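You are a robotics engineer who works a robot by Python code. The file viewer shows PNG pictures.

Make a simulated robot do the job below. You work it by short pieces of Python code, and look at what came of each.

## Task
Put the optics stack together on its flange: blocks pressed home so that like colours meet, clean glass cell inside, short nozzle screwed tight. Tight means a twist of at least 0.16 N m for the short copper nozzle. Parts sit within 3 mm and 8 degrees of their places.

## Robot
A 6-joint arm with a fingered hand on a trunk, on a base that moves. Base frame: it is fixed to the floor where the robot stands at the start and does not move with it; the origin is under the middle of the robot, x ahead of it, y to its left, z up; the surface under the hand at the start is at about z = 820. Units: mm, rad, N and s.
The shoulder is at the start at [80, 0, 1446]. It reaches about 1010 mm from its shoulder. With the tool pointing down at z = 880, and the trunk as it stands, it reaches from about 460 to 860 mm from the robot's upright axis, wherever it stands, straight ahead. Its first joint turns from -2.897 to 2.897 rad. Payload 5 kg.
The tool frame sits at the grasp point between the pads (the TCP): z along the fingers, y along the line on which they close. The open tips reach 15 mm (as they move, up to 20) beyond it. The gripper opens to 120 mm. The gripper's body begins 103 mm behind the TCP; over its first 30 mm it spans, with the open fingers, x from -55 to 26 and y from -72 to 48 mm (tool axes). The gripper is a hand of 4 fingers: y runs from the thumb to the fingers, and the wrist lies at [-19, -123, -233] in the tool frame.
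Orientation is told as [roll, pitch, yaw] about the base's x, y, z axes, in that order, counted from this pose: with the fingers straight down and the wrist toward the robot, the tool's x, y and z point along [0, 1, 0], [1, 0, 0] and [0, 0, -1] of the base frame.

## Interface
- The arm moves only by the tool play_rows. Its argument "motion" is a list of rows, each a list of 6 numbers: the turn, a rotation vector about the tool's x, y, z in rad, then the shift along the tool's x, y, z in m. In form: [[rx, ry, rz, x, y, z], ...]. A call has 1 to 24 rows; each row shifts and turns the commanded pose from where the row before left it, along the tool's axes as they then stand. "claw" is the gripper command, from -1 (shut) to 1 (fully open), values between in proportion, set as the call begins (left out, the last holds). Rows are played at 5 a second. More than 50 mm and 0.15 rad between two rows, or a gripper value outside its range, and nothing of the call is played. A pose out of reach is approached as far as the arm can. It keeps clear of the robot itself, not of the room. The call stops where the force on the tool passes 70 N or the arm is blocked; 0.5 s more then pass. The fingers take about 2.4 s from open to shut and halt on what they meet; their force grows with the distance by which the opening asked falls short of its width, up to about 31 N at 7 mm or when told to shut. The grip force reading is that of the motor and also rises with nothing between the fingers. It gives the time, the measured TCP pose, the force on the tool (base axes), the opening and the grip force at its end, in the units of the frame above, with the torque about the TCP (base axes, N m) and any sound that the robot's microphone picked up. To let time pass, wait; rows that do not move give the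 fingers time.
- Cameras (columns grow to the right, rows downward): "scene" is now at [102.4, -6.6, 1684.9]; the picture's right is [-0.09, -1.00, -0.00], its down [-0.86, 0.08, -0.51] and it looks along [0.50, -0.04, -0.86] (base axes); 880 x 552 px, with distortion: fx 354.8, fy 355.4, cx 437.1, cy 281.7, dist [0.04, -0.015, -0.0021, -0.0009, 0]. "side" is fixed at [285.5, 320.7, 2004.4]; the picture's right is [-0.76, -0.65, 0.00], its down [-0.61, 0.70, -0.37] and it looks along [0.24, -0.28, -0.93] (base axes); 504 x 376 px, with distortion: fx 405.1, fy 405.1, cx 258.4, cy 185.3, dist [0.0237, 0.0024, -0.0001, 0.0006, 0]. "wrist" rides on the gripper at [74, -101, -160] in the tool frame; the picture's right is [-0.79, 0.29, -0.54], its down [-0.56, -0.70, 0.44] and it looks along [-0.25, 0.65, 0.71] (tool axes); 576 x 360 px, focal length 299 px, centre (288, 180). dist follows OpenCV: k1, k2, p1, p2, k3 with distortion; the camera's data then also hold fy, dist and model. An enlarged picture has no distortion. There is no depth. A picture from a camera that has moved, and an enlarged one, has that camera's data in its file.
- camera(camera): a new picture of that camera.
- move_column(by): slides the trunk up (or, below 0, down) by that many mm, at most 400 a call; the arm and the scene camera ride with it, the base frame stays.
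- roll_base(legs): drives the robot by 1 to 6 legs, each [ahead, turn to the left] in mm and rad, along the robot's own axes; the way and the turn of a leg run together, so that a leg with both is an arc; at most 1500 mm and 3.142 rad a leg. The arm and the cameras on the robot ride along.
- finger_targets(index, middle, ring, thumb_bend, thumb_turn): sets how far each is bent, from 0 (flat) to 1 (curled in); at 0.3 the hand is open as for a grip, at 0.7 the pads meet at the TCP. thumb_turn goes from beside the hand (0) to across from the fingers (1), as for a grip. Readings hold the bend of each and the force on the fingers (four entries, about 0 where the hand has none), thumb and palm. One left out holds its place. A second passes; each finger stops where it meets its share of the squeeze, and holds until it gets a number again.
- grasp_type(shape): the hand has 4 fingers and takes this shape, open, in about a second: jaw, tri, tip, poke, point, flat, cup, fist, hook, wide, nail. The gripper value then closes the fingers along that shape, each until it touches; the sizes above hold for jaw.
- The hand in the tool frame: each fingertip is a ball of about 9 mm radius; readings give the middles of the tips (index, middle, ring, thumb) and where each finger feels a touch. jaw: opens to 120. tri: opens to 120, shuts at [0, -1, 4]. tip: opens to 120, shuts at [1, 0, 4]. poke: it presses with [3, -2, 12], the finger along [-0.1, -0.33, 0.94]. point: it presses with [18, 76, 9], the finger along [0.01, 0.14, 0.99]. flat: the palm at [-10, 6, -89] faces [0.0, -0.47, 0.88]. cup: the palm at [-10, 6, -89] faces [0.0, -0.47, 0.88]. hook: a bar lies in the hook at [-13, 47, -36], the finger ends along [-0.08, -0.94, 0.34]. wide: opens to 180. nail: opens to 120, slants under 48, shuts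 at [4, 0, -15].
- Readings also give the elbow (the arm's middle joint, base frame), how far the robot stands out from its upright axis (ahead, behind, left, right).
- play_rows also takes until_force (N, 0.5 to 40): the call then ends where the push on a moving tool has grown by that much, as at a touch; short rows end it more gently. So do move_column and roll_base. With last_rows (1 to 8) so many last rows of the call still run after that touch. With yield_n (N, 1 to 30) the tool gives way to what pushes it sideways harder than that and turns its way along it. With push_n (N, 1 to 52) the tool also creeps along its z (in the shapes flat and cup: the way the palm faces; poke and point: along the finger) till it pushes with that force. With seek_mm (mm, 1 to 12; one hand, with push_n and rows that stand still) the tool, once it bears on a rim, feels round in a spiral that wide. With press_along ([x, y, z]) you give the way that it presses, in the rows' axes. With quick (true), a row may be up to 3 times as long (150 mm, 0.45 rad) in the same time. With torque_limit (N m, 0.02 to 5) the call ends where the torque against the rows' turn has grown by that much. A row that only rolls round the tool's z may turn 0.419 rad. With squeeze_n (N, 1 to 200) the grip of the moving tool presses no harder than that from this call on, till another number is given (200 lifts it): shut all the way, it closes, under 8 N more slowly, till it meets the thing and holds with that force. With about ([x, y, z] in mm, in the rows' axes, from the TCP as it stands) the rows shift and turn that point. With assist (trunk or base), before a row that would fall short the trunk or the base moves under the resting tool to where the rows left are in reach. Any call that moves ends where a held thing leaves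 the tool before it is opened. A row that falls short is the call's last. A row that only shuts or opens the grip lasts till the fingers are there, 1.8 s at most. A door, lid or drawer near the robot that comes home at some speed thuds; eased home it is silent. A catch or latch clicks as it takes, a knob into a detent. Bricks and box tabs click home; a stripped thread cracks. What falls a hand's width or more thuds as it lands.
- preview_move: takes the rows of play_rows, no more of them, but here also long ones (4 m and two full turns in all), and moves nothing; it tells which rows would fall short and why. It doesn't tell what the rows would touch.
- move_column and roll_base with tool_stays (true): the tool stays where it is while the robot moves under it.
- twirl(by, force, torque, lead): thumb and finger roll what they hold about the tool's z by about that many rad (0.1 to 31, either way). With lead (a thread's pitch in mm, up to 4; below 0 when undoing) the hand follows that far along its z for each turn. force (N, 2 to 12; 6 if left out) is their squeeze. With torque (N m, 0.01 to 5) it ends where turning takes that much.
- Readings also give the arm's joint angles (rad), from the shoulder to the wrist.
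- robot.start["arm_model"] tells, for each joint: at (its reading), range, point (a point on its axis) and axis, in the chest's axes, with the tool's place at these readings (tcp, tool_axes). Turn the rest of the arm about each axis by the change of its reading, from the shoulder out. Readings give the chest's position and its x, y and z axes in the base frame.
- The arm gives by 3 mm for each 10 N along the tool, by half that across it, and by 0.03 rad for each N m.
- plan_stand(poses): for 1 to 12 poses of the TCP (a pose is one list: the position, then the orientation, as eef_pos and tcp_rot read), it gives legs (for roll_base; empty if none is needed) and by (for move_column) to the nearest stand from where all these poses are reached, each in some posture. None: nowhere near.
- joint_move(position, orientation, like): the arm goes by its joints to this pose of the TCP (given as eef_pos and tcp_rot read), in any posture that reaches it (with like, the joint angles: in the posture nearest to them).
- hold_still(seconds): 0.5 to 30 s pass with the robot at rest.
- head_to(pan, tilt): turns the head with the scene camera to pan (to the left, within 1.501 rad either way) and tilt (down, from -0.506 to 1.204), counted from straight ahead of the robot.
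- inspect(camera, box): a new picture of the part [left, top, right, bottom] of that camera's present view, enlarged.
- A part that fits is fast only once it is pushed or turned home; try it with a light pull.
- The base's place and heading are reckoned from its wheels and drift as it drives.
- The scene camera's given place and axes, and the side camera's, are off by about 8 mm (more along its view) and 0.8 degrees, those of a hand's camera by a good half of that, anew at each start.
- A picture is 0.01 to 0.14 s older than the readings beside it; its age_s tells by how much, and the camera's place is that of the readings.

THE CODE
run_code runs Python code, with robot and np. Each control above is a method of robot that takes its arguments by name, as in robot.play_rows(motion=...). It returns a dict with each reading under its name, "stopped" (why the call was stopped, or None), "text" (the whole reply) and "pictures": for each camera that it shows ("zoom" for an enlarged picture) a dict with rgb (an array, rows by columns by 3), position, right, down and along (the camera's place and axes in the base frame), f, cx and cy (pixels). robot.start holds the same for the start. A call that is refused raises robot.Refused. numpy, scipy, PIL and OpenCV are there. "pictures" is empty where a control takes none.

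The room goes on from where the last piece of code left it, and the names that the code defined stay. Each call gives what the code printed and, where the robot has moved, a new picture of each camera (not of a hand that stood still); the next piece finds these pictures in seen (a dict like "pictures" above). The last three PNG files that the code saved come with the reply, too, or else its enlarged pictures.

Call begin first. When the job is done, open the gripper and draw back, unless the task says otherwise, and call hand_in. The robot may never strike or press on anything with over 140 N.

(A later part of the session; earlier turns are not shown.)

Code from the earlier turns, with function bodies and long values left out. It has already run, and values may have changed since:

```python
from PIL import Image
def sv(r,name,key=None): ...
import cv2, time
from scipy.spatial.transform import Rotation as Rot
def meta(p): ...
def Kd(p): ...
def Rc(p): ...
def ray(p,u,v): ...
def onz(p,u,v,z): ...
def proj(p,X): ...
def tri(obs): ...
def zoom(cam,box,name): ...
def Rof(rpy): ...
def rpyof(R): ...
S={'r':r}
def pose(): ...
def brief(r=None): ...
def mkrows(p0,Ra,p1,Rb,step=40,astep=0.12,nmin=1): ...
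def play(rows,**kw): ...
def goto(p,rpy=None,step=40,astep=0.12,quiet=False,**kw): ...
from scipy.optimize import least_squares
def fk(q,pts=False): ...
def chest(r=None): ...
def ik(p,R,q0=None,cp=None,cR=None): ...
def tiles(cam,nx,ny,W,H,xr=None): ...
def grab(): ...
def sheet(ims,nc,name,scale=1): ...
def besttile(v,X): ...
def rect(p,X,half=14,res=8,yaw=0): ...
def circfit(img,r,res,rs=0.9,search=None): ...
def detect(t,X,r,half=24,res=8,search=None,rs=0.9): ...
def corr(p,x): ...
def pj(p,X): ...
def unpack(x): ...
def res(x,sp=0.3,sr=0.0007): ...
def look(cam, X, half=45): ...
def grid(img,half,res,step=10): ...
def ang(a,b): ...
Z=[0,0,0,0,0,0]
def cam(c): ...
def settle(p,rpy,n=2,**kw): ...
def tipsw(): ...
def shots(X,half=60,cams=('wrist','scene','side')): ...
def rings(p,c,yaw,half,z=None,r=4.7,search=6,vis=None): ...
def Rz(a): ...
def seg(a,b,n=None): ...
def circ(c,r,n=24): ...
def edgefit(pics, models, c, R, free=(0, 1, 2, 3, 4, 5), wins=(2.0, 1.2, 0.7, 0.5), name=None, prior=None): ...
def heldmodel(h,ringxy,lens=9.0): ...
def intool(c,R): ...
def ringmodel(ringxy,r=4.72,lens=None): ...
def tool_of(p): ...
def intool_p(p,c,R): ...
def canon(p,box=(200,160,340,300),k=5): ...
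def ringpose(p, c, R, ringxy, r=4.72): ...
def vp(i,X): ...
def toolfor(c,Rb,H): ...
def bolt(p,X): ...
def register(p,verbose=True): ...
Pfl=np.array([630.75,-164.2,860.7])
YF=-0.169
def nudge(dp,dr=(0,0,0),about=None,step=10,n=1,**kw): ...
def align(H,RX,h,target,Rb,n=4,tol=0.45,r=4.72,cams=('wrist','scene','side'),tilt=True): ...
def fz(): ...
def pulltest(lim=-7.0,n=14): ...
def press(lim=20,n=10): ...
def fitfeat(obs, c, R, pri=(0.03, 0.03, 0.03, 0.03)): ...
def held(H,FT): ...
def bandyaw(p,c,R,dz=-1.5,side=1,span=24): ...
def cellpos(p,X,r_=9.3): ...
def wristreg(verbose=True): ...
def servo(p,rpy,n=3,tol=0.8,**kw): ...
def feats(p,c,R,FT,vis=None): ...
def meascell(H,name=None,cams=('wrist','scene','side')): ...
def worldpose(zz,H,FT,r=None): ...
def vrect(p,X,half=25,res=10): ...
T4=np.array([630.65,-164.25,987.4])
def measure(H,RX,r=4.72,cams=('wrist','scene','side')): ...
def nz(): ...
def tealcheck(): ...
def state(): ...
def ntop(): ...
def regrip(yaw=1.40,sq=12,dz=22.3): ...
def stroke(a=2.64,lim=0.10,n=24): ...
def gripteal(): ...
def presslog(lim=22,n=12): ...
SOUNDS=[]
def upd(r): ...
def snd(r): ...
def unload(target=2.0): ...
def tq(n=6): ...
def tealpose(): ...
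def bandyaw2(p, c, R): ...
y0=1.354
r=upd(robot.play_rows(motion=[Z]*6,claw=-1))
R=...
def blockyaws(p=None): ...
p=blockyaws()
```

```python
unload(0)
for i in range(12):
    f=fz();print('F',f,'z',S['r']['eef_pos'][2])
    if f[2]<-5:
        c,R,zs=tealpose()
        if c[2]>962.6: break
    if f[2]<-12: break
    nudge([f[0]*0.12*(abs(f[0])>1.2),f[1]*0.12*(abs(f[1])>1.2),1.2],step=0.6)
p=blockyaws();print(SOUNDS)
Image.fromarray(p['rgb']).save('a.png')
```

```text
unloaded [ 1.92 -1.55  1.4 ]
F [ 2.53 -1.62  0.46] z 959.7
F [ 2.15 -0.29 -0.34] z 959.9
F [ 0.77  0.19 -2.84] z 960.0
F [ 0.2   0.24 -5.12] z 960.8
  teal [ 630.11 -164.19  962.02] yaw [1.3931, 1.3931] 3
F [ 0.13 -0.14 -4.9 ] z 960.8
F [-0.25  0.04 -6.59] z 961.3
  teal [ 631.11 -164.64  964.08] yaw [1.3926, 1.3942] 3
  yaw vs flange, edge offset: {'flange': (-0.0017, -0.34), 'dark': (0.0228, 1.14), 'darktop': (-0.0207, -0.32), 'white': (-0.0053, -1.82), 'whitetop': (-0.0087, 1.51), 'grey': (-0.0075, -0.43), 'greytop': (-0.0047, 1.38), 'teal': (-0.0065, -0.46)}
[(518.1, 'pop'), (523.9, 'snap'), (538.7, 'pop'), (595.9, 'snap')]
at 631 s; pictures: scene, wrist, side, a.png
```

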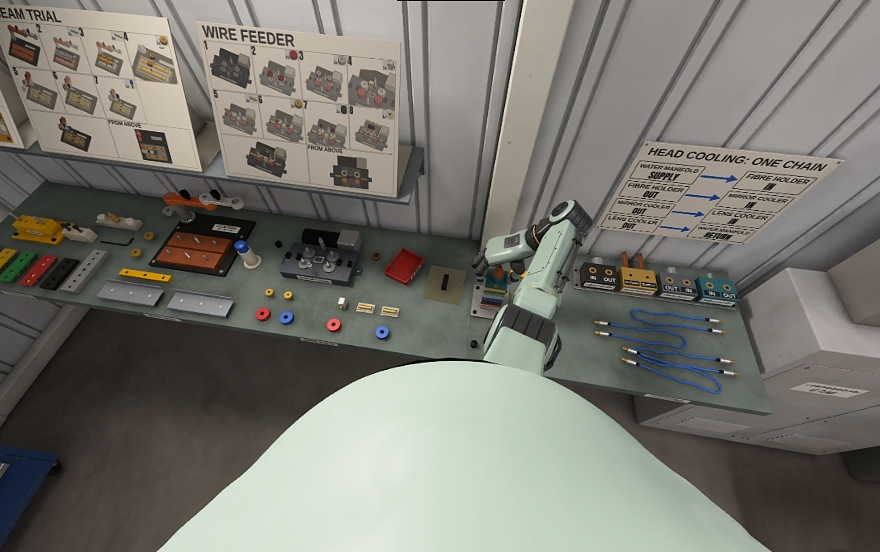

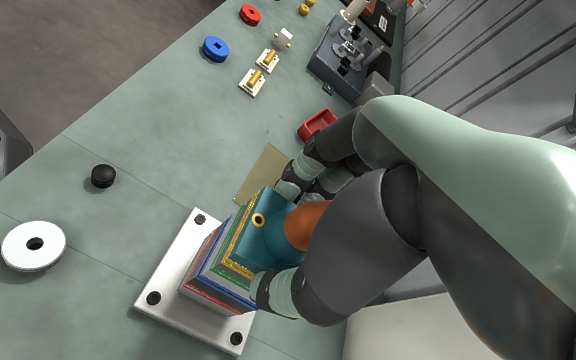

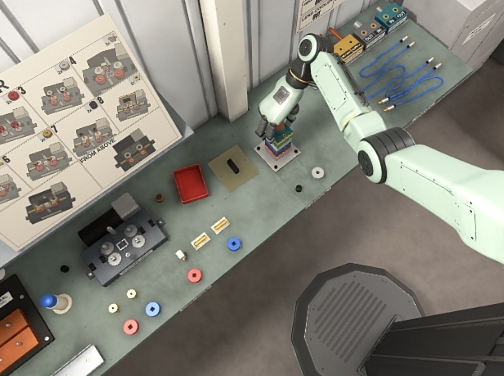

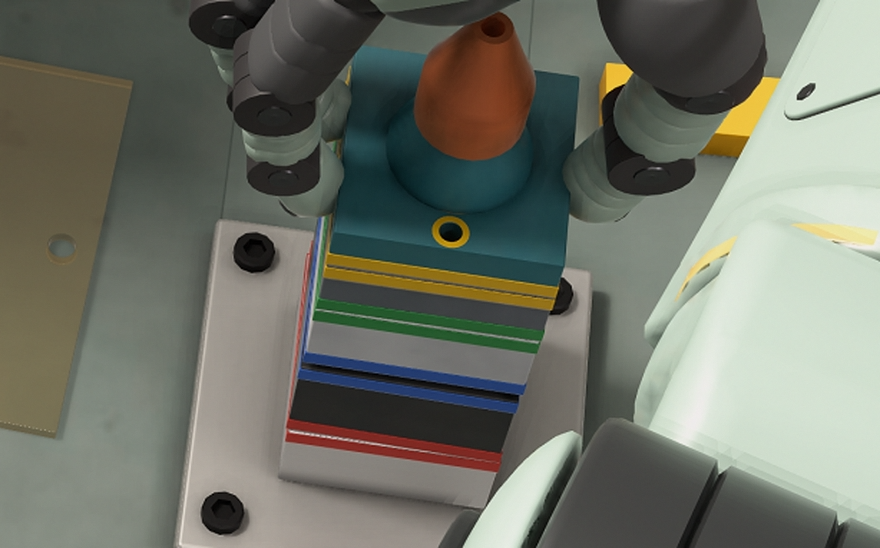

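```python
n0=len(SOUNDS)
nudge([-0.4,0.3,-2.5],step=0.6)
presslog(22)
p=blockyaws();print(SOUNDS[n0:]);tealpose()
Image.fromarray(p['rgb']).save('a.png')
```

```text
F [ 0.21  0.04 -6.71]
   F [-0.04 -1.29 -3.56]
   F [ 1.38 -0.19  4.  ]
   F [ 1.57  0.38 10.16]
   F [ 0.99  0.37 16.01]
   F [-0.21  0.81 19.71]
   F [-0.29  0.71 21.71]
   F [-0.46  1.36 25.71]
t 642.9 pos [629.0, -164.1, 956.4] rot [-0.004, 0.0, 1.394] F [-1.4, 1.0, 26.0] T [-0.05, 0.07, 0.02] gap 49.2 grip 30.7 ff [17.0, 16.7, 0.0, 0.0, 32.9, 0.0] stop None
  yaw vs flange, edge offset: {'flange': (-0.0017, -0.36), 'dark': (0.0205, 1.19), 'darktop': (-0.0206, -0.34), 'white': (-0.0091, 1.28), 'whitetop': (-0.0092, -0.8), 'grey': (-0.0043, 1.27), 'greytop': (-0.0047, -1.0), 'teal': (-0.0096, 1.27)}
[]
  teal [ 630.47 -164.13  961.31] yaw [1.392, 1.3934] 3
at 643 s; pictures: scene, wrist, side, a.png
```

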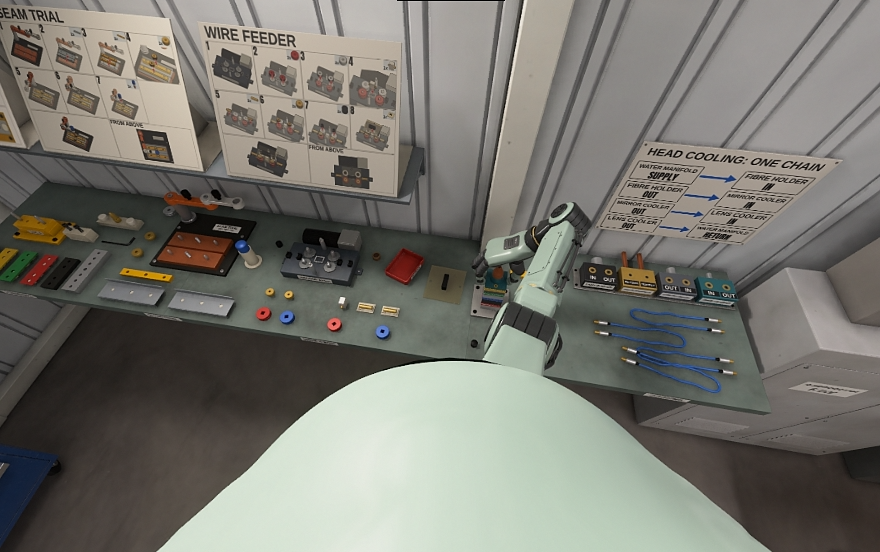

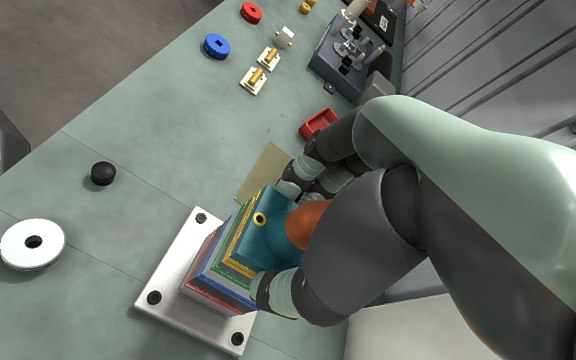

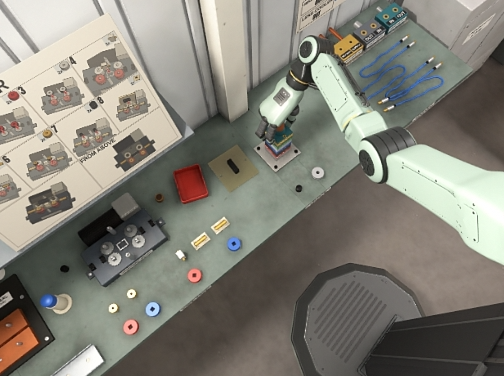

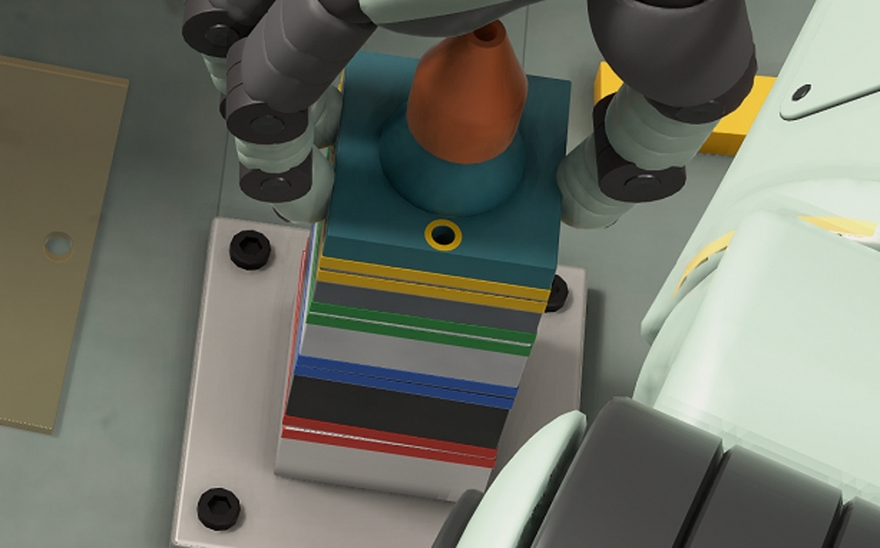

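```python
n0=len(SOUNDS)
unload(0)
r=upd(robot.play_rows(motion=[Z]*5,claw=0.25));brief()
upd(robot.hold_still(seconds=2))
servo([630.5,-164.9,961],[0,0,1.393],n=2,tol=0.8,step=4,until_force=3)
r=upd(robot.play_rows(motion=[Z]*3,claw=0.03));brief()
r=upd(robot.play_rows(motion=[Z]*6,claw=-1));brief()
presslog(24)
print(SOUNDS[n0:]);p=blockyaws()
Image.fromarray(p['rgb']).save('a.png')
```

```text
unloaded [2.97 0.22 0.92]
t 653.4 pos [629.0, -164.6, 957.8] rot [0.0, 0.002, 1.393] F [0.3, -0.1, -0.2] T [0.02, -0.01, 0.0] gap 74.9 grip 0.1 ff [0.1, 0.0, 0.1, 0.1, 0.0, 0.1] stop None
  true [ 629.82 -164.64  959.74] [-0.002, 0.0011, 1.3947] read [ 629.45 -165.4   960.35] ['b', 'c', 'd', 'roll'] max res 0.33
  true [ 631.06 -164.87  961.29] [-0.0019, 0.0014, 1.3947] read [ 631.08 -166.03  961.31] ['b', 'c', 'd', 'roll'] max res 0.33
t 657.3 pos [629.7, -165.5, 960.4] rot [0.0, 0.002, 1.393] F [-0.1, 0.4, 0.2] T [-0.02, -0.02, 0.01] gap 62.1 grip 0.1 ff [0.0, 0.0, 0.0, 0.0, 0.0, 0.0] stop None
t 659.3 pos [629.6, -165.6, 960.2] rot [0.0, 0.004, 1.393] F [-2.0, 0.3, 0.2] T [-0.04, -0.01, 0.0] gap 48.0 grip 31.1 ff [15.7, 15.2, 0.0, 0.1, 30.9, 0.0] stop None
   F [-0.46 -0.63 -0.1 ]
   F [-0.76 -0.29  4.29]
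   F [-1.18  0.33 10.53]
   F [-2.48  0.46 16.48]
    ** HEARD pop at 665.2
   F [-2.18  2.24 22.16]
   F [-1.33  1.26 23.76]
   F [-1.61  1.09 25.51]
t 668.3 pos [629.8, -163.9, 957.9] rot [-0.009, 0.001, 1.396] F [-2.4, 1.6, 24.6] T [-0.04, -0.02, -0.04] gap 48.7 grip 31.1 ff [17.4, 16.8, 0.0, 0.0, 33.3, 0.1] stop None
[(665.2, 'pop')]
  yaw vs flange, edge offset: {'flange': (-0.0013, -0.36), 'dark': (0.0049, 1.33), 'darktop': (-0.0172, -0.44), 'white': (-0.0073, 1.18), 'whitetop': (-0.008, -0.9), 'grey': (-0.0021, 1.17), 'greytop': (-0.0029, -1.1), 'teal': (-0.0079, 1.17)}
at 668 s; pictures: scene, wrist, side, a.png
```

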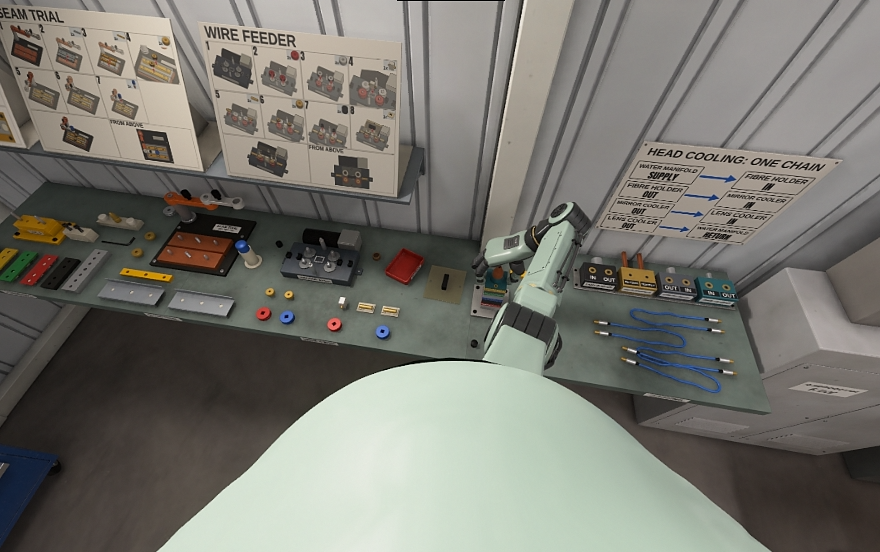

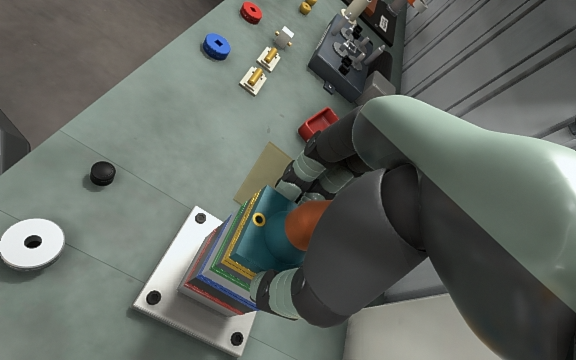

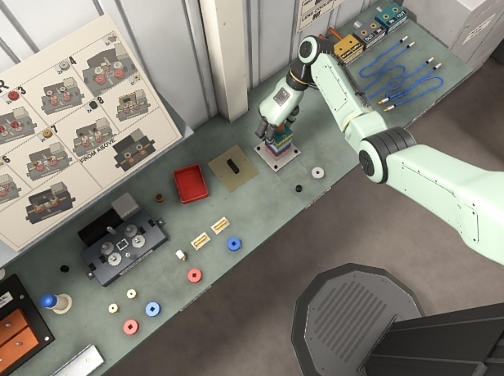

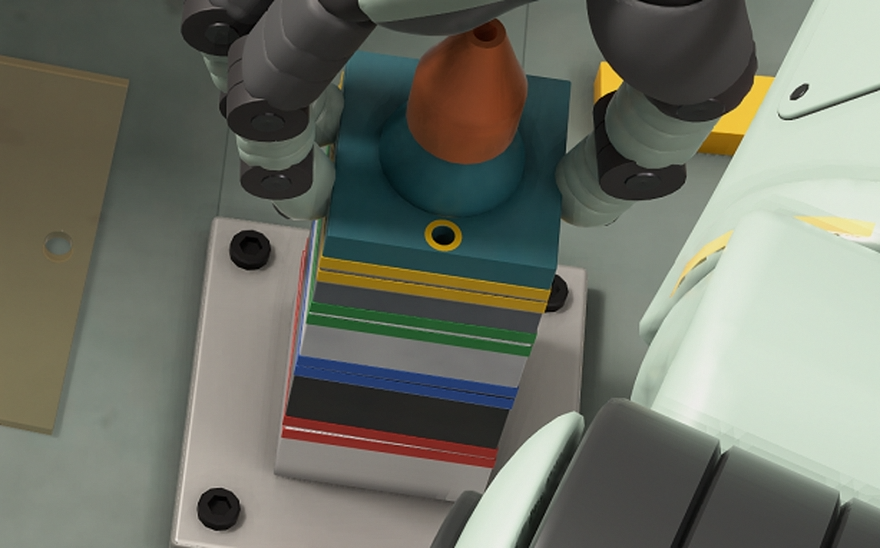

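```python
n0=len(SOUNDS)
def gentle(target,n=25,tol=1.2,maxstep=1.5):
    # go to a vertical force in short steps, and give way to side forces
    for i in range(n):
        f=fz()
        if abs(f[2]-target)<tol: break
        lat=np.clip(f[:2]*0.13,-0.5,0.5)*(np.abs(f[:2])>0.8)
        nudge([lat[0],lat[1],float(np.clip((f[2]-target)*0.35,-maxstep,maxstep))],step=1.0)
        print('   F',f)
    print('at',f,S['r']['torque']);return f
gentle(0,maxstep=2.5)
for i in range(10):
    f=fz();z_=S['r']['eef_pos'][2];print('F',f,z_)
    if f[2]<-11: break
    if f[2]<-5.5:
        c,R,zs=tealpose()
        if c[2]>967: break
    lat=np.clip(f[:2]*0.13,-0.5,0.5)*(np.abs(f[:2])>0.8)
    nudge([lat[0],lat[1],1.6],step=0.8)
p=blockyaws();Image.fromarray(p['rgb']).save('a.png');print(SOUNDS[n0:])
```

```text
F [-1.32  1.3  25.45]
   F [-0.88  0.77 21.82]
   F [-0.21  0.49 15.56]
   F [ 0.23  0.63 11.85]
   F [0.61 0.44 7.79]
   F [0.76 0.3  3.41]
at [2.1  0.26 0.69] [-0.06, 0.01, -0.02]
F [2.42 0.53 0.63] 959.7
F [2.44 0.18 0.02] 959.9
F [ 1.39  0.07 -2.87] 960.0
F [ 1.17 -0.3  -4.75] 962.0
F [ 0.81 -0.42 -6.82] 962.4
  teal [ 629.6  -164.01  963.47] yaw [1.3807, 1.3813] 3
F [ 0.67 -0.22 -6.53] 963.9
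  teal [ 630.21 -164.21  965.59] yaw [1.3939, 1.3948] 3
F [-0.02  0.06 -6.59] 964.5
  teal [ 630.7  -164.56  966.29] yaw [1.3948, 1.3958] 3
F [-0.04  0.04 -6.27] 965.5
  teal [ 630.03 -164.31  967.87] yaw [1.3945, 1.3972] 3
  yaw vs flange, edge offset: {'flange': (-0.0017, -0.35), 'dark': (-0.006, 1.31), 'darktop': (-0.0089, -0.68), 'white': (0.0001, -1.89), 'whitetop': (0.0505, 0.83), 'grey': (-0.0059, 0.81), 'greytop': (0.0027, 1.83), 'teal': (-0.0049, 0.87)}
[]
at 689 s; pictures: scene, wrist, side, a.png
```

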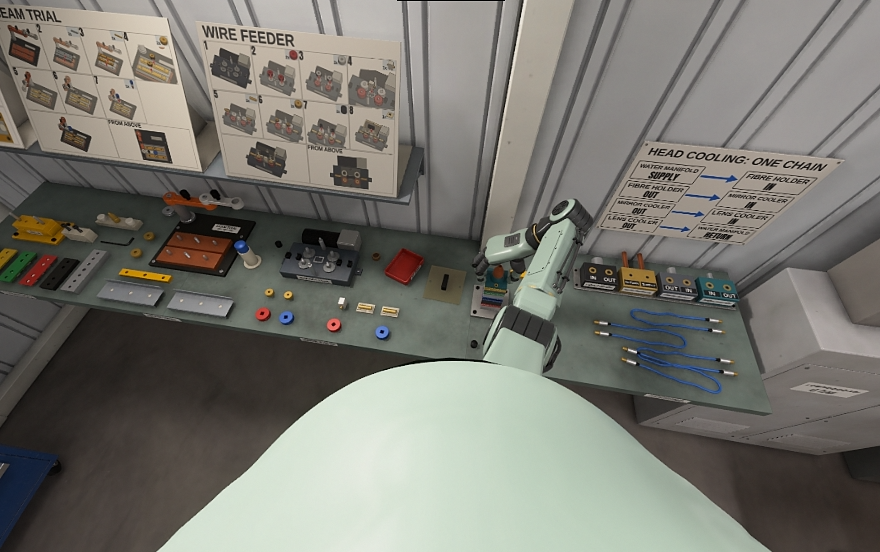

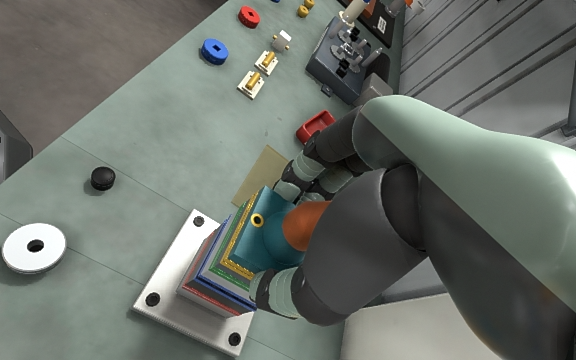

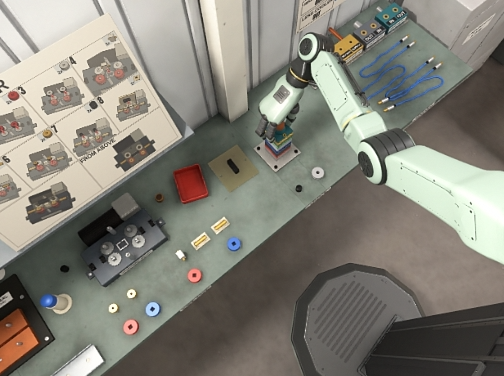

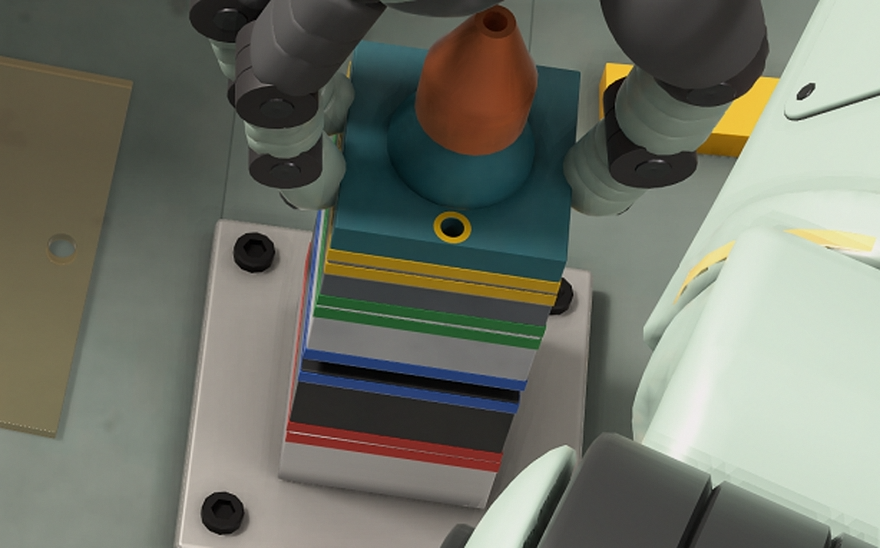

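```python
n0=len(SOUNDS)
nudge([0.2,0,-5],step=0.8);print(fz())
gentle(14)
print(SOUNDS[n0:]);p=blockyaws();Image.fromarray(p['rgb']).save('a.png')
```

```text
[ 0.31  0.12 -6.89]
   F [ 0.51  0.06 -6.73]
   F [ 0.6   0.08 -6.31]
    ** HEARD snap at 695.7
   F [ 0.8   0.7  -3.57]
   F [-0.16  0.72  0.  ]
   F [0.8  0.48 3.87]
   F [ 0.82 -0.62  6.01]
   F [-0.21  0.02  8.33]
   F [ 0.79  0.85 10.17]
at [ 0.45 -0.23 13.  ] [-0.09, -0.03, 0.1]
[(695.7, 'snap')]
  yaw vs flange, edge offset: {'flange': (-0.0016, -0.34), 'dark': (0.0147, 1.21), 'darktop': (-0.0085, -0.31), 'white': (-0.0091, 1.11), 'whitetop': (-0.0095, -0.96), 'grey': (-0.0042, 1.1), 'greytop': (-0.0046, -1.16), 'teal': (-0.0099, 1.1)}
at 703 s; pictures: scene, wrist, side, a.png
```

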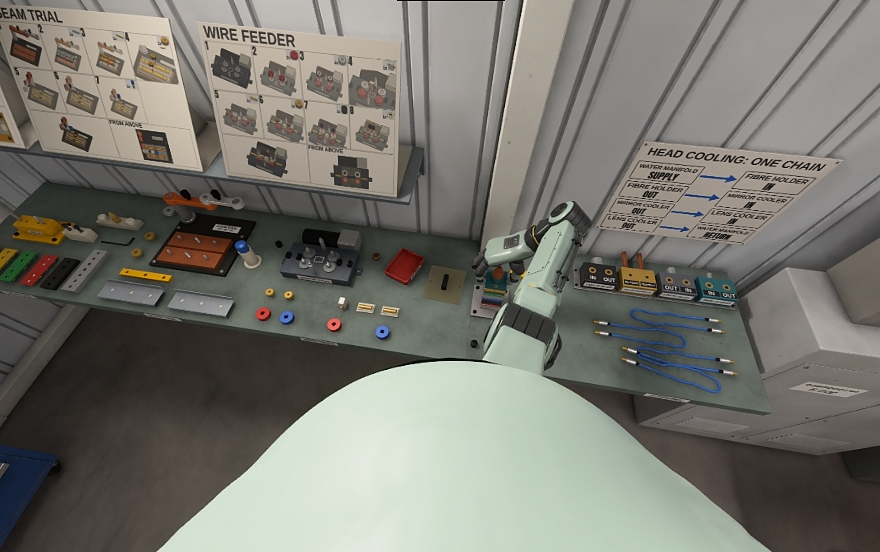

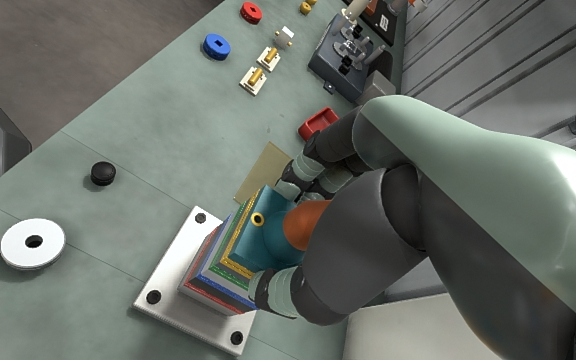

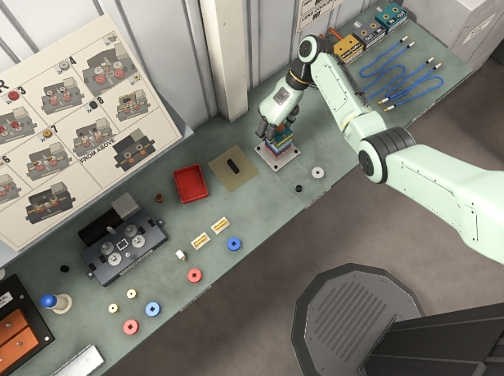

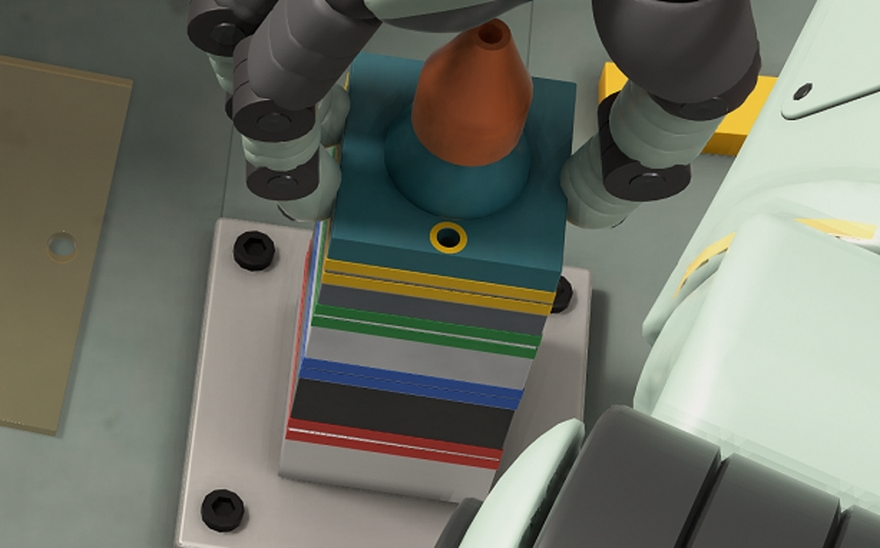

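```python
n0=len(SOUNDS)
def lifttest(lim=-11.5):
    for i in range(16):
        f=fz();print('F',f,S['r']['eef_pos'][2],S['r']['torque'])
        if f[2]<-5.8:
            c,R,zs=tealpose()
            if c[2]>962.8: print('LIFTED');break
        if f[2]<lim: print('HOLDS');break
        lat=np.clip(f[:2]*0.13,-0.5,0.5)*(np.abs(f[:2])>0.8)
        nudge([lat[0],lat[1],1.1],step=0.6)
gentle(0,maxstep=2.0)
lifttest()
print(SOUNDS[n0:]);p=blockyaws();Image.fromarray(p['rgb']).save('a.png')
```

```text
F [ 0.68 -0.82 14.07]
   F [0.43 0.66 8.07]
   F [-0.34  0.4   4.76]
   F [ 1.23 -1.08  1.96]
at [-0.25 -0.31  0.73] [-0.06, 0.02, 0.05]
F [ 0.29 -0.43 -0.34] 959.2 [-0.1, 0.0, -0.02]
F [-0.24  0.3  -2.05] 959.3 [-0.04, -0.01, 0.02]
F [-0.47  0.26 -5.01] 959.5 [-0.02, -0.05, -0.02]
F [ 0.65 -0.95 -5.37] 959.5 [-0.08, 0.0, -0.04]
F [ 0.45 -0.53 -6.94] 960.8 [-0.04, -0.04, 0.0]
  teal [ 630.64 -164.28  961.84] yaw [1.3891, 1.3917] 3
F [ 0.24 -0.14 -6.46] 959.7 [0.01, 0.03, 0.0]
  teal [ 630.24 -164.5   962.29] yaw [1.388, 1.3891] 3
F [ 0.29  0.08 -6.86] 963.2 [0.01, -0.04, 0.01]
  teal [ 630.17 -164.82  964.52] yaw [1.3876, 1.3893] 3
LIFTED
[]
  yaw vs flange, edge offset: {'flange': (-0.0017, -0.35), 'dark': (0.0148, 1.19), 'darktop': (-0.0083, -0.31), 'white': (-0.0014, -1.84), 'whitetop': (-0.0145, 0.82), 'grey': (-0.0124, -1.13), 'greytop': (-0.0098, 0.68), 'teal': (-0.0114, -1.15)}
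at 717 s; pictures: scene, wrist, side, a.png
```

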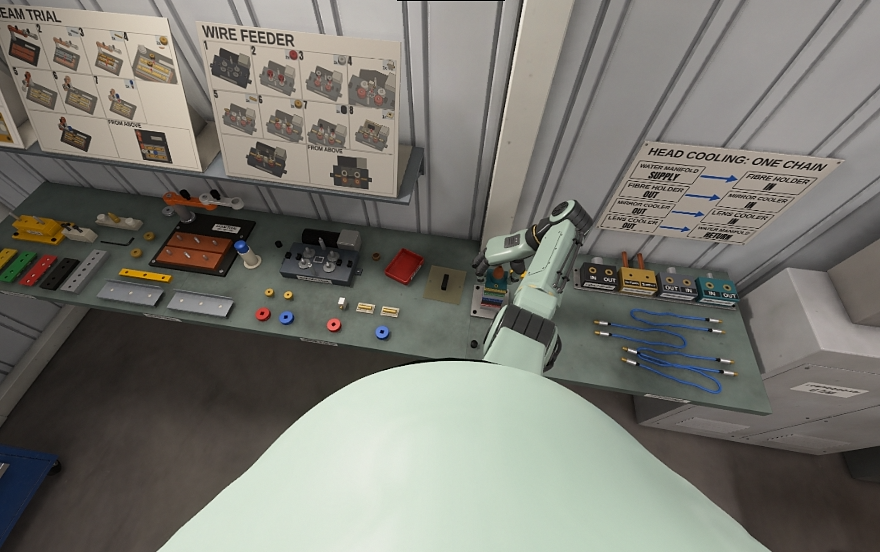

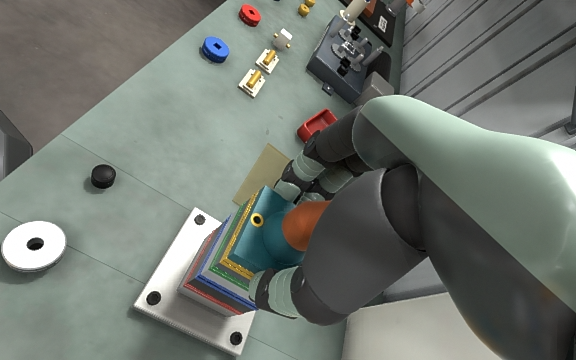

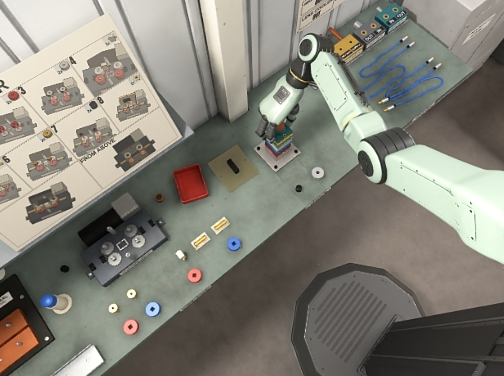

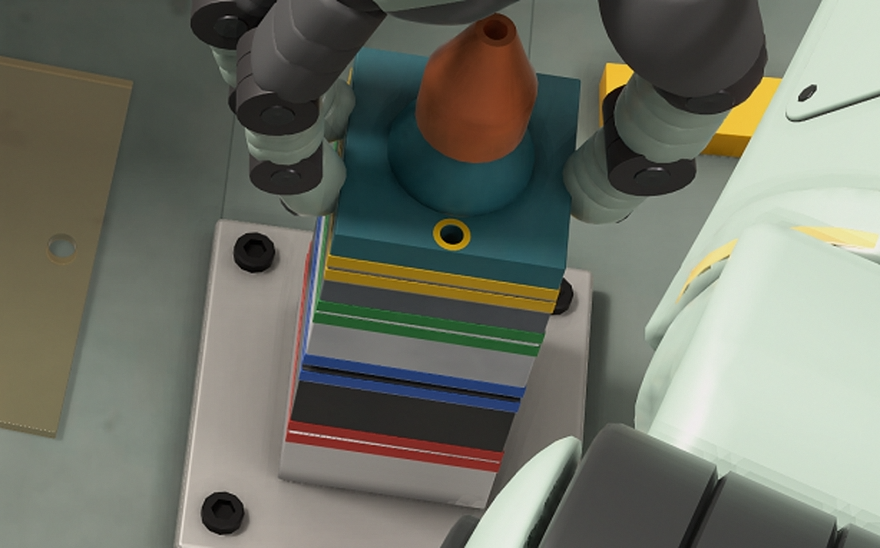

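```python
n0=len(SOUNDS)
nudge([0.4,0.4,-2],[0,0,0.006],about=np.array([630.6,-164.2,961]),step=0.7)
gentle(3)
r=upd(robot.play_rows(motion=[Z]*5,claw=0.35));brief()
nudge([0,0,30],step=8,until_force=4);nudge([0,0,62],step=12);brief()
p=blockyaws();print(SOUNDS[n0:])
ef=np.array([np.cos(YF),np.sin(YF),0]);kz=np.array([0,0,1.])
def Rside(th):
    z=-np.cos(th)*kz+np.sin(th)*ef;x=np.cos(th)*ef+np.sin(th)*kz;return np.array([x,np.cross(z,x),z]).T
CW=np.array([630.55,-164.25,908.8])
for th in (0,0.5,0.7,0.8):
    for P in (CW-3*ef+3*kz,CW-100*ef+3*kz,CW-110*ef+130*kz):
        q,e=ik(P,Rside(th),q0=[0,0.3,0,1.5,-0.6,-1.5,1.3]);pp=fk(q,True)[2]+chest()[0]
        print(th,P.round(),q,round(e,3),'elbow',pp[3].round(),'wrist',pp[5].round())
```

```text
F [-0.53 -0.82 -6.7 ]
   F [-0.21 -2.24 -4.31]
   F [-0.8  -0.32 -0.19]
   F [-0.71  0.01  0.19]
at [-0.35  0.08  2.39] [-0.06, 0.03, -0.03]
t 725.8 pos [630.0, -165.6, 958.6] rot [0.0, 0.002, 1.401] F [-0.4, 0.5, 0.3] T [0.01, 0.02, -0.02] gap 81.0 grip 0.0 ff [0.1, 0.0, 0.0, 0.1, 0.1, 0.1] stop None
t 729.1 pos [630.0, -164.3, 1049.6] rot [0.0, 0.002, 1.401] F [-0.2, -0.9, -0.3] T [0.01, -0.02, -0.01] gap 81.0 grip 0.1 ff [0.0, 0.0, 0.0, 0.0, 0.0, 0.1] stop None
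  yaw vs flange, edge offset: {'flange': (-0.0017, -0.35), 'dark': (0.0132, 1.25), 'darktop': (-0.0083, -0.32), 'white': (-0.0049, 1.29), 'whitetop': (-0.005, -0.77), 'grey': (0.0005, 1.29), 'greytop': (-0.0001, -0.96), 'teal': (-0.0051, 1.3)}
[]
0 [ 628. -164.  912.] [ 0.07  0.45  0.    1.09 -0.64 -1.6   1.67] 0.0 elbow [ 292.  -15. 1195.] wrist [ 629.  -39. 1145.]
0 [ 532. -147.  912.] [ 0.05  0.18  0.    1.48 -0.65 -1.72  1.61] 0.0 elbow [ 192.   -5. 1152.] wrist [ 533.  -23. 1145.]
0 [ 522. -146. 1039.] [ 0.05  0.21  0.    1.82 -0.72 -2.    1.37] 0.0 elbow [ 202.   -6. 1155.] wrist [ 524.  -21. 1272.]
0.5 [ 628. -164.  912.] [ 0.05  0.16  0.    1.4  -0.75 -1.25  1.99] 0.0 elbow [ 182.   -5. 1149.] wrist [ 521.  -21. 1107.]
0.5 [ 532. -147.  912.] [ 0.01 -0.08  0.    1.68 -0.75 -1.3   1.99] 0.0 elbow [  85.    0. 1136.] wrist [ 426.   -5. 1107.]
0.5 [ 522. -146. 1039.] [ 0.01 -0.08  0.    2.05 -0.71 -1.59  1.74] 0.0 elbow [  88.    0. 1136.] wrist [ 416.   -3. 1234.]
0.7 [ 628. -164.  912.] [ 0.04  0.08  0.    1.42 -0.86 -1.07  2.21] 0.0 elbow [ 150.   -2. 1142.] wrist [ 486.  -15. 1077.]
0.7 [ 532. -147.  912.] [-0.   -0.16  0.    1.67 -0.86 -1.11  2.23] 0.0 elbow [  53.    0. 1137.] wrist [ 390.    1. 1077.]
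0.7 [ 522. -146. 1039.] [-0.01 -0.18  0.    2.06 -0.77 -1.37  1.94] 0.0 elbow [  45.   -0. 1138.] wrist [ 380.    3. 1204.]
0.8 [ 628. -164.  912.] [ 0.03  0.05  0.    1.4  -0.94 -0.99  2.35] 0.0 elbow [ 138.   -2. 1140.] wrist [ 470.  -12. 1060.]
0.8 [ 532. -147.  912.] [-0.01 -0.19  0.    1.64 -0.95 -1.03  2.37] 0.0 elbow [  41.   -0. 1138.] wrist [ 374.    4. 1060.]
0.8 [ 522. -146. 1039.] [-0.02 -0.23  0.    2.05 -0.82 -1.27  2.06] 0.0 elbow [  26.   -1. 1140.] wrist [ 365.    6. 1187.]
at 729 s; pictures: scene, wrist, side, 2217_zoom.png
```

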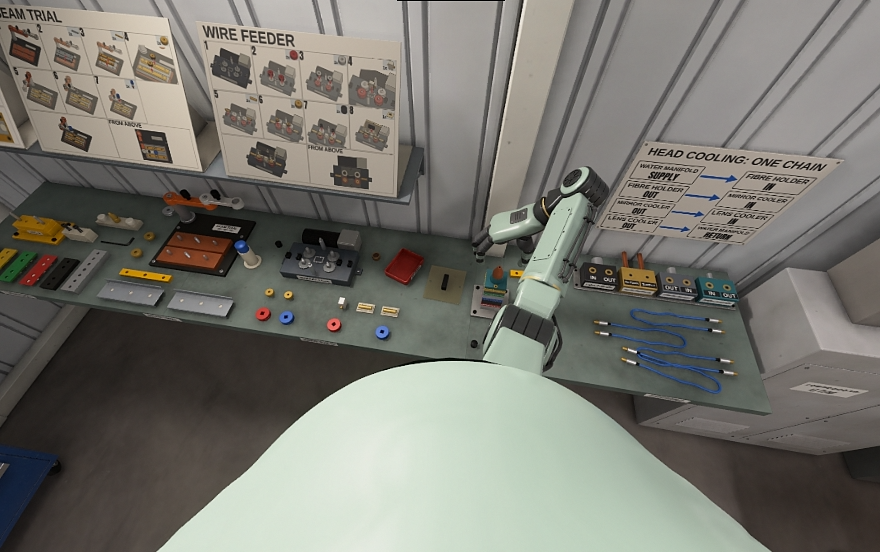

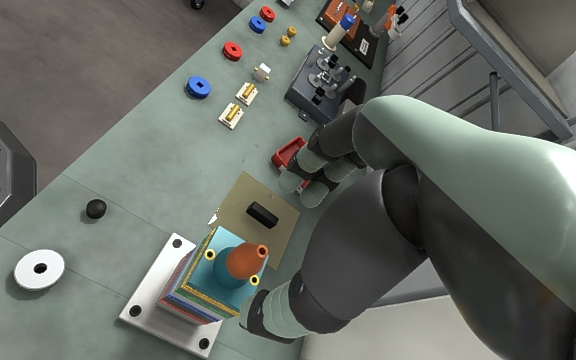

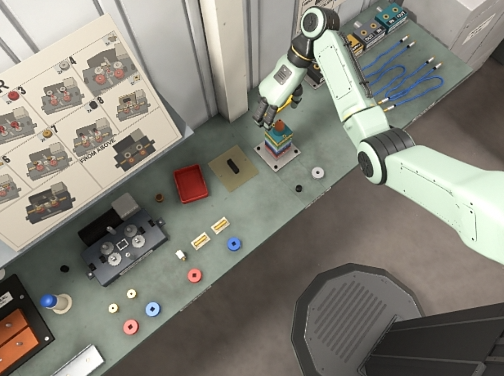

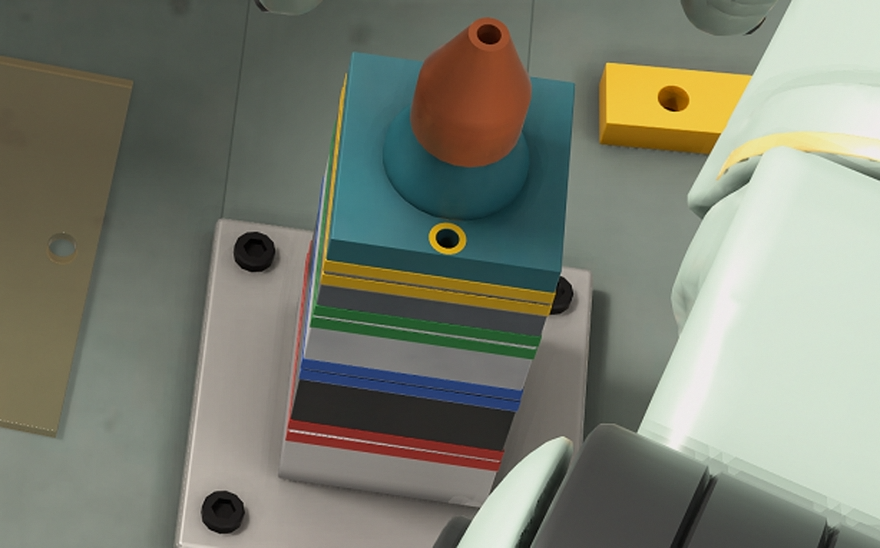

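```python
TH=0.7;oS=rpyof(Rside(TH));print(oS)
way=[(np.array([570,-155,1050.]),[0,0,0.2]),(np.array([560,-152,1045.]),[0,0,-1.0]),(CW-85*ef+[0,0,110],rpyof(Rside(0.35))),(CW-75*ef+[0,0,45],oS),(CW-65*ef+3*kz,oS)]
p0,Ra=pose();rows=[]
for P,o in way+[(CW-3*ef+3*kz,oS)]:
    rows+=mkrows(p0,Ra,P,Rof(o),step=60,astep=0.4);p0,Ra=P,Rof(o)
print(len(rows),robot.preview_move(motion=rows)['text'])
for P,o in way:
    r=goto(P,o,step=20,astep=0.1)
    if r['stopped'] or np.linalg.norm(pose()[0]-P)>8: break
print(S['r']['joint angles'],S['r']['elbow']);wristreg()
Image.fromarray(look('side',CW+[-30,0,20],90)['rgb']).save('a.png');Image.fromarray(look('scene',CW+[-30,0,20],90)['rgb']).save('b.png')
```

```text
[ 0.7   0.   -1.74]
16 every row is in reach
fingertips at the last pose, as now bent (base frame): [[632.0, -214.0, 916.0], [614.0, -212.0, 901.0], [563.0, -145.0, 941.0], [638.0, -114.0, 910.0]]
t 732.2 pos [570.5, -155.5, 1049.5] rot [0.001, 0.001, 0.203] F [-0.3, -0.4, 0.1] T [0.01, 0.0, 0.0] gap 81.0 grip 0.1 ff [0.1, 0.0, 0.0, 0.1, 0.0, 0.0] stop None
t 735.2 pos [561.3, -151.5, 1045.8] rot [0.001, -0.007, -1.005] F [0.1, 0.1, 0.0] T [0.0, 0.06, 0.03] gap 81.0 grip 0.0 ff [0.1, 0.0, 0.0, 0.0, 0.0, 0.0] stop None
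t 737.5 pos [546.4, -150.2, 1019.7] rot [0.351, 0.008, -1.741] F [0.1, -0.2, 0.8] T [0.02, 0.03, 0.01] gap 81.0 grip 0.0 ff [0.0, 0.1, 0.1, 0.0, 0.0, 0.0] stop None
t 738.7 pos [554.0, -152.4, 953.5] rot [0.692, -0.004, -1.738] F [-0.9, -0.5, 0.5] T [0.0, 0.01, -0.01] gap 81.0 grip 0.0 ff [0.1, 0.1, 0.1, 0.1, 0.1, 0.0] stop None
t 739.7 pos [566.5, -152.9, 912.4] rot [0.702, -0.003, -1.738] F [0.7, -0.4, 0.0] T [0.0, -0.01, -0.02] gap 81.0 grip 0.0 ff [0.1, 0.0, 0.0, 0.0, 0.0, 0.0] stop None
[0.01, -0.075, 0.0, 1.588, -0.86, -1.105, 2.211] [86.8, 1.0, 1133.5]
  true [ 567.86 -151.85  913.08] [0.6997, -0.0027, -1.7387] read [ 567.21 -152.38  912.71] ['a', 'c', 'y3'] max res 0.04
at 740 s; pictures: scene, wrist, side, a.png, b.png
```

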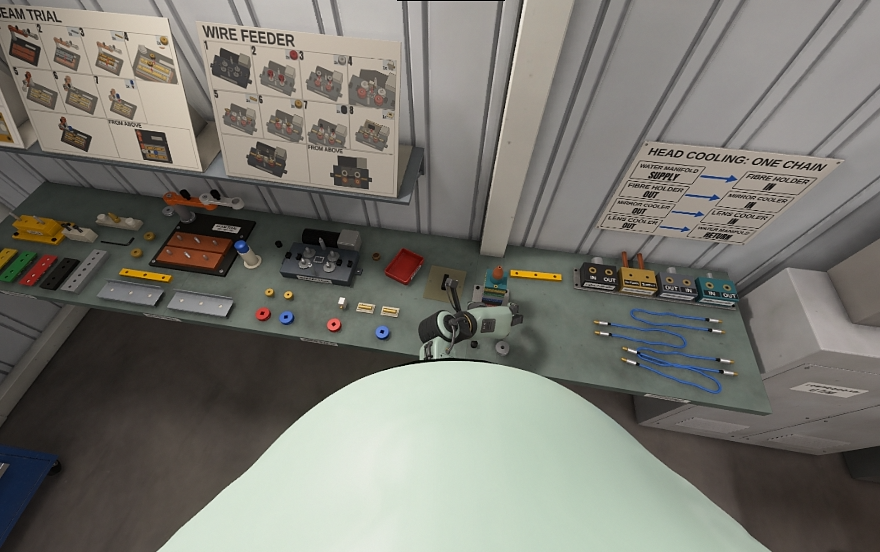

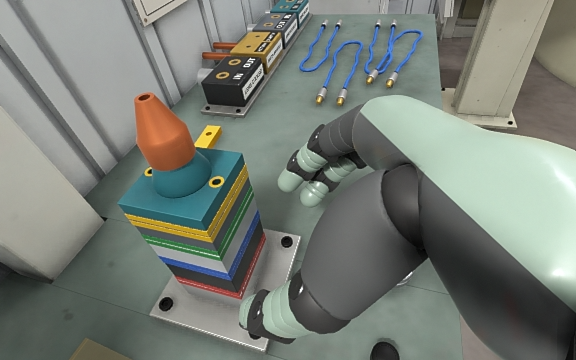

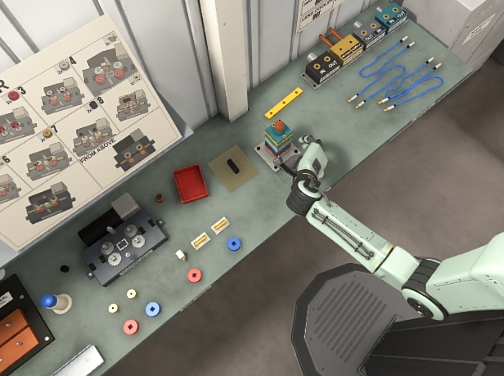

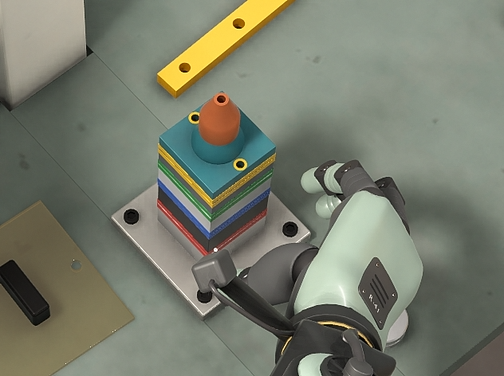

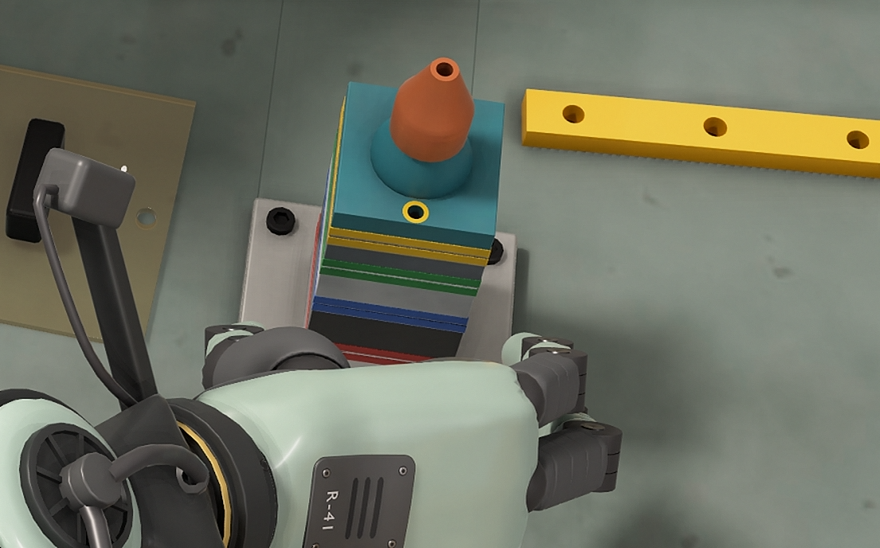

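```python
yv=Rside(TH)[:,1]
servo(CW-40*ef+3*kz-0.5*yv,oS,n=1,step=3,until_force=2.5);brief()
servo(CW-22*ef+3*kz-0.5*yv,oS,n=1,step=2,until_force=2);brief()
Image.fromarray(look('side',CW+[-20,0,30],60)['rgb']).save('a.png');Image.fromarray(look('scene',CW+[-20,0,30],60)['rgb']).save('b.png');Image.fromarray(look('wrist',CW+[-10,0,25],55)['rgb']).save('c.png')
```

```text
true [ 567.87 -151.85  913.08] [0.6997, -0.0027, -1.7387] read [ 567.21 -152.38  912.71] ['a', 'c', 'y3'] max res 0.04
  true [ 590.57 -156.41  911.11] [0.7, -0.0033, -1.7394] read [ 590.06 -157.22  911.13] ['a'] max res 0.01
t 741.6 pos [590.7, -156.8, 910.2] rot [0.7, -0.004, -1.739] F [0.8, 0.6, 0.1] T [0.02, 0.0, 0.01] gap 81.0 grip 0.1 ff [0.1, 0.1, 0.0, 0.0, 0.1, 0.1] stop None
  true [ 590.57 -156.41  911.11] [0.7, -0.0033, -1.7394] read [ 590.06 -157.22  911.13] ['a'] max res 0.01
  true [ 610.48 -161.66  910.83] [0.6996, -0.0007, -1.7382] read [ 609.66 -163.28  911.  ] ['a'] max res 0.03
t 744.1 pos [610.8, -162.3, 910.3] rot [0.7, -0.002, -1.739] F [-0.3, 0.1, 0.3] T [-0.01, 0.0, 0.02] gap 81.0 grip 0.0 ff [0.0, 0.1, 0.0, 0.1, 0.1, 0.0] stop None
at 744 s; pictures: scene, wrist, side, a.png, b.png, c.png
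```

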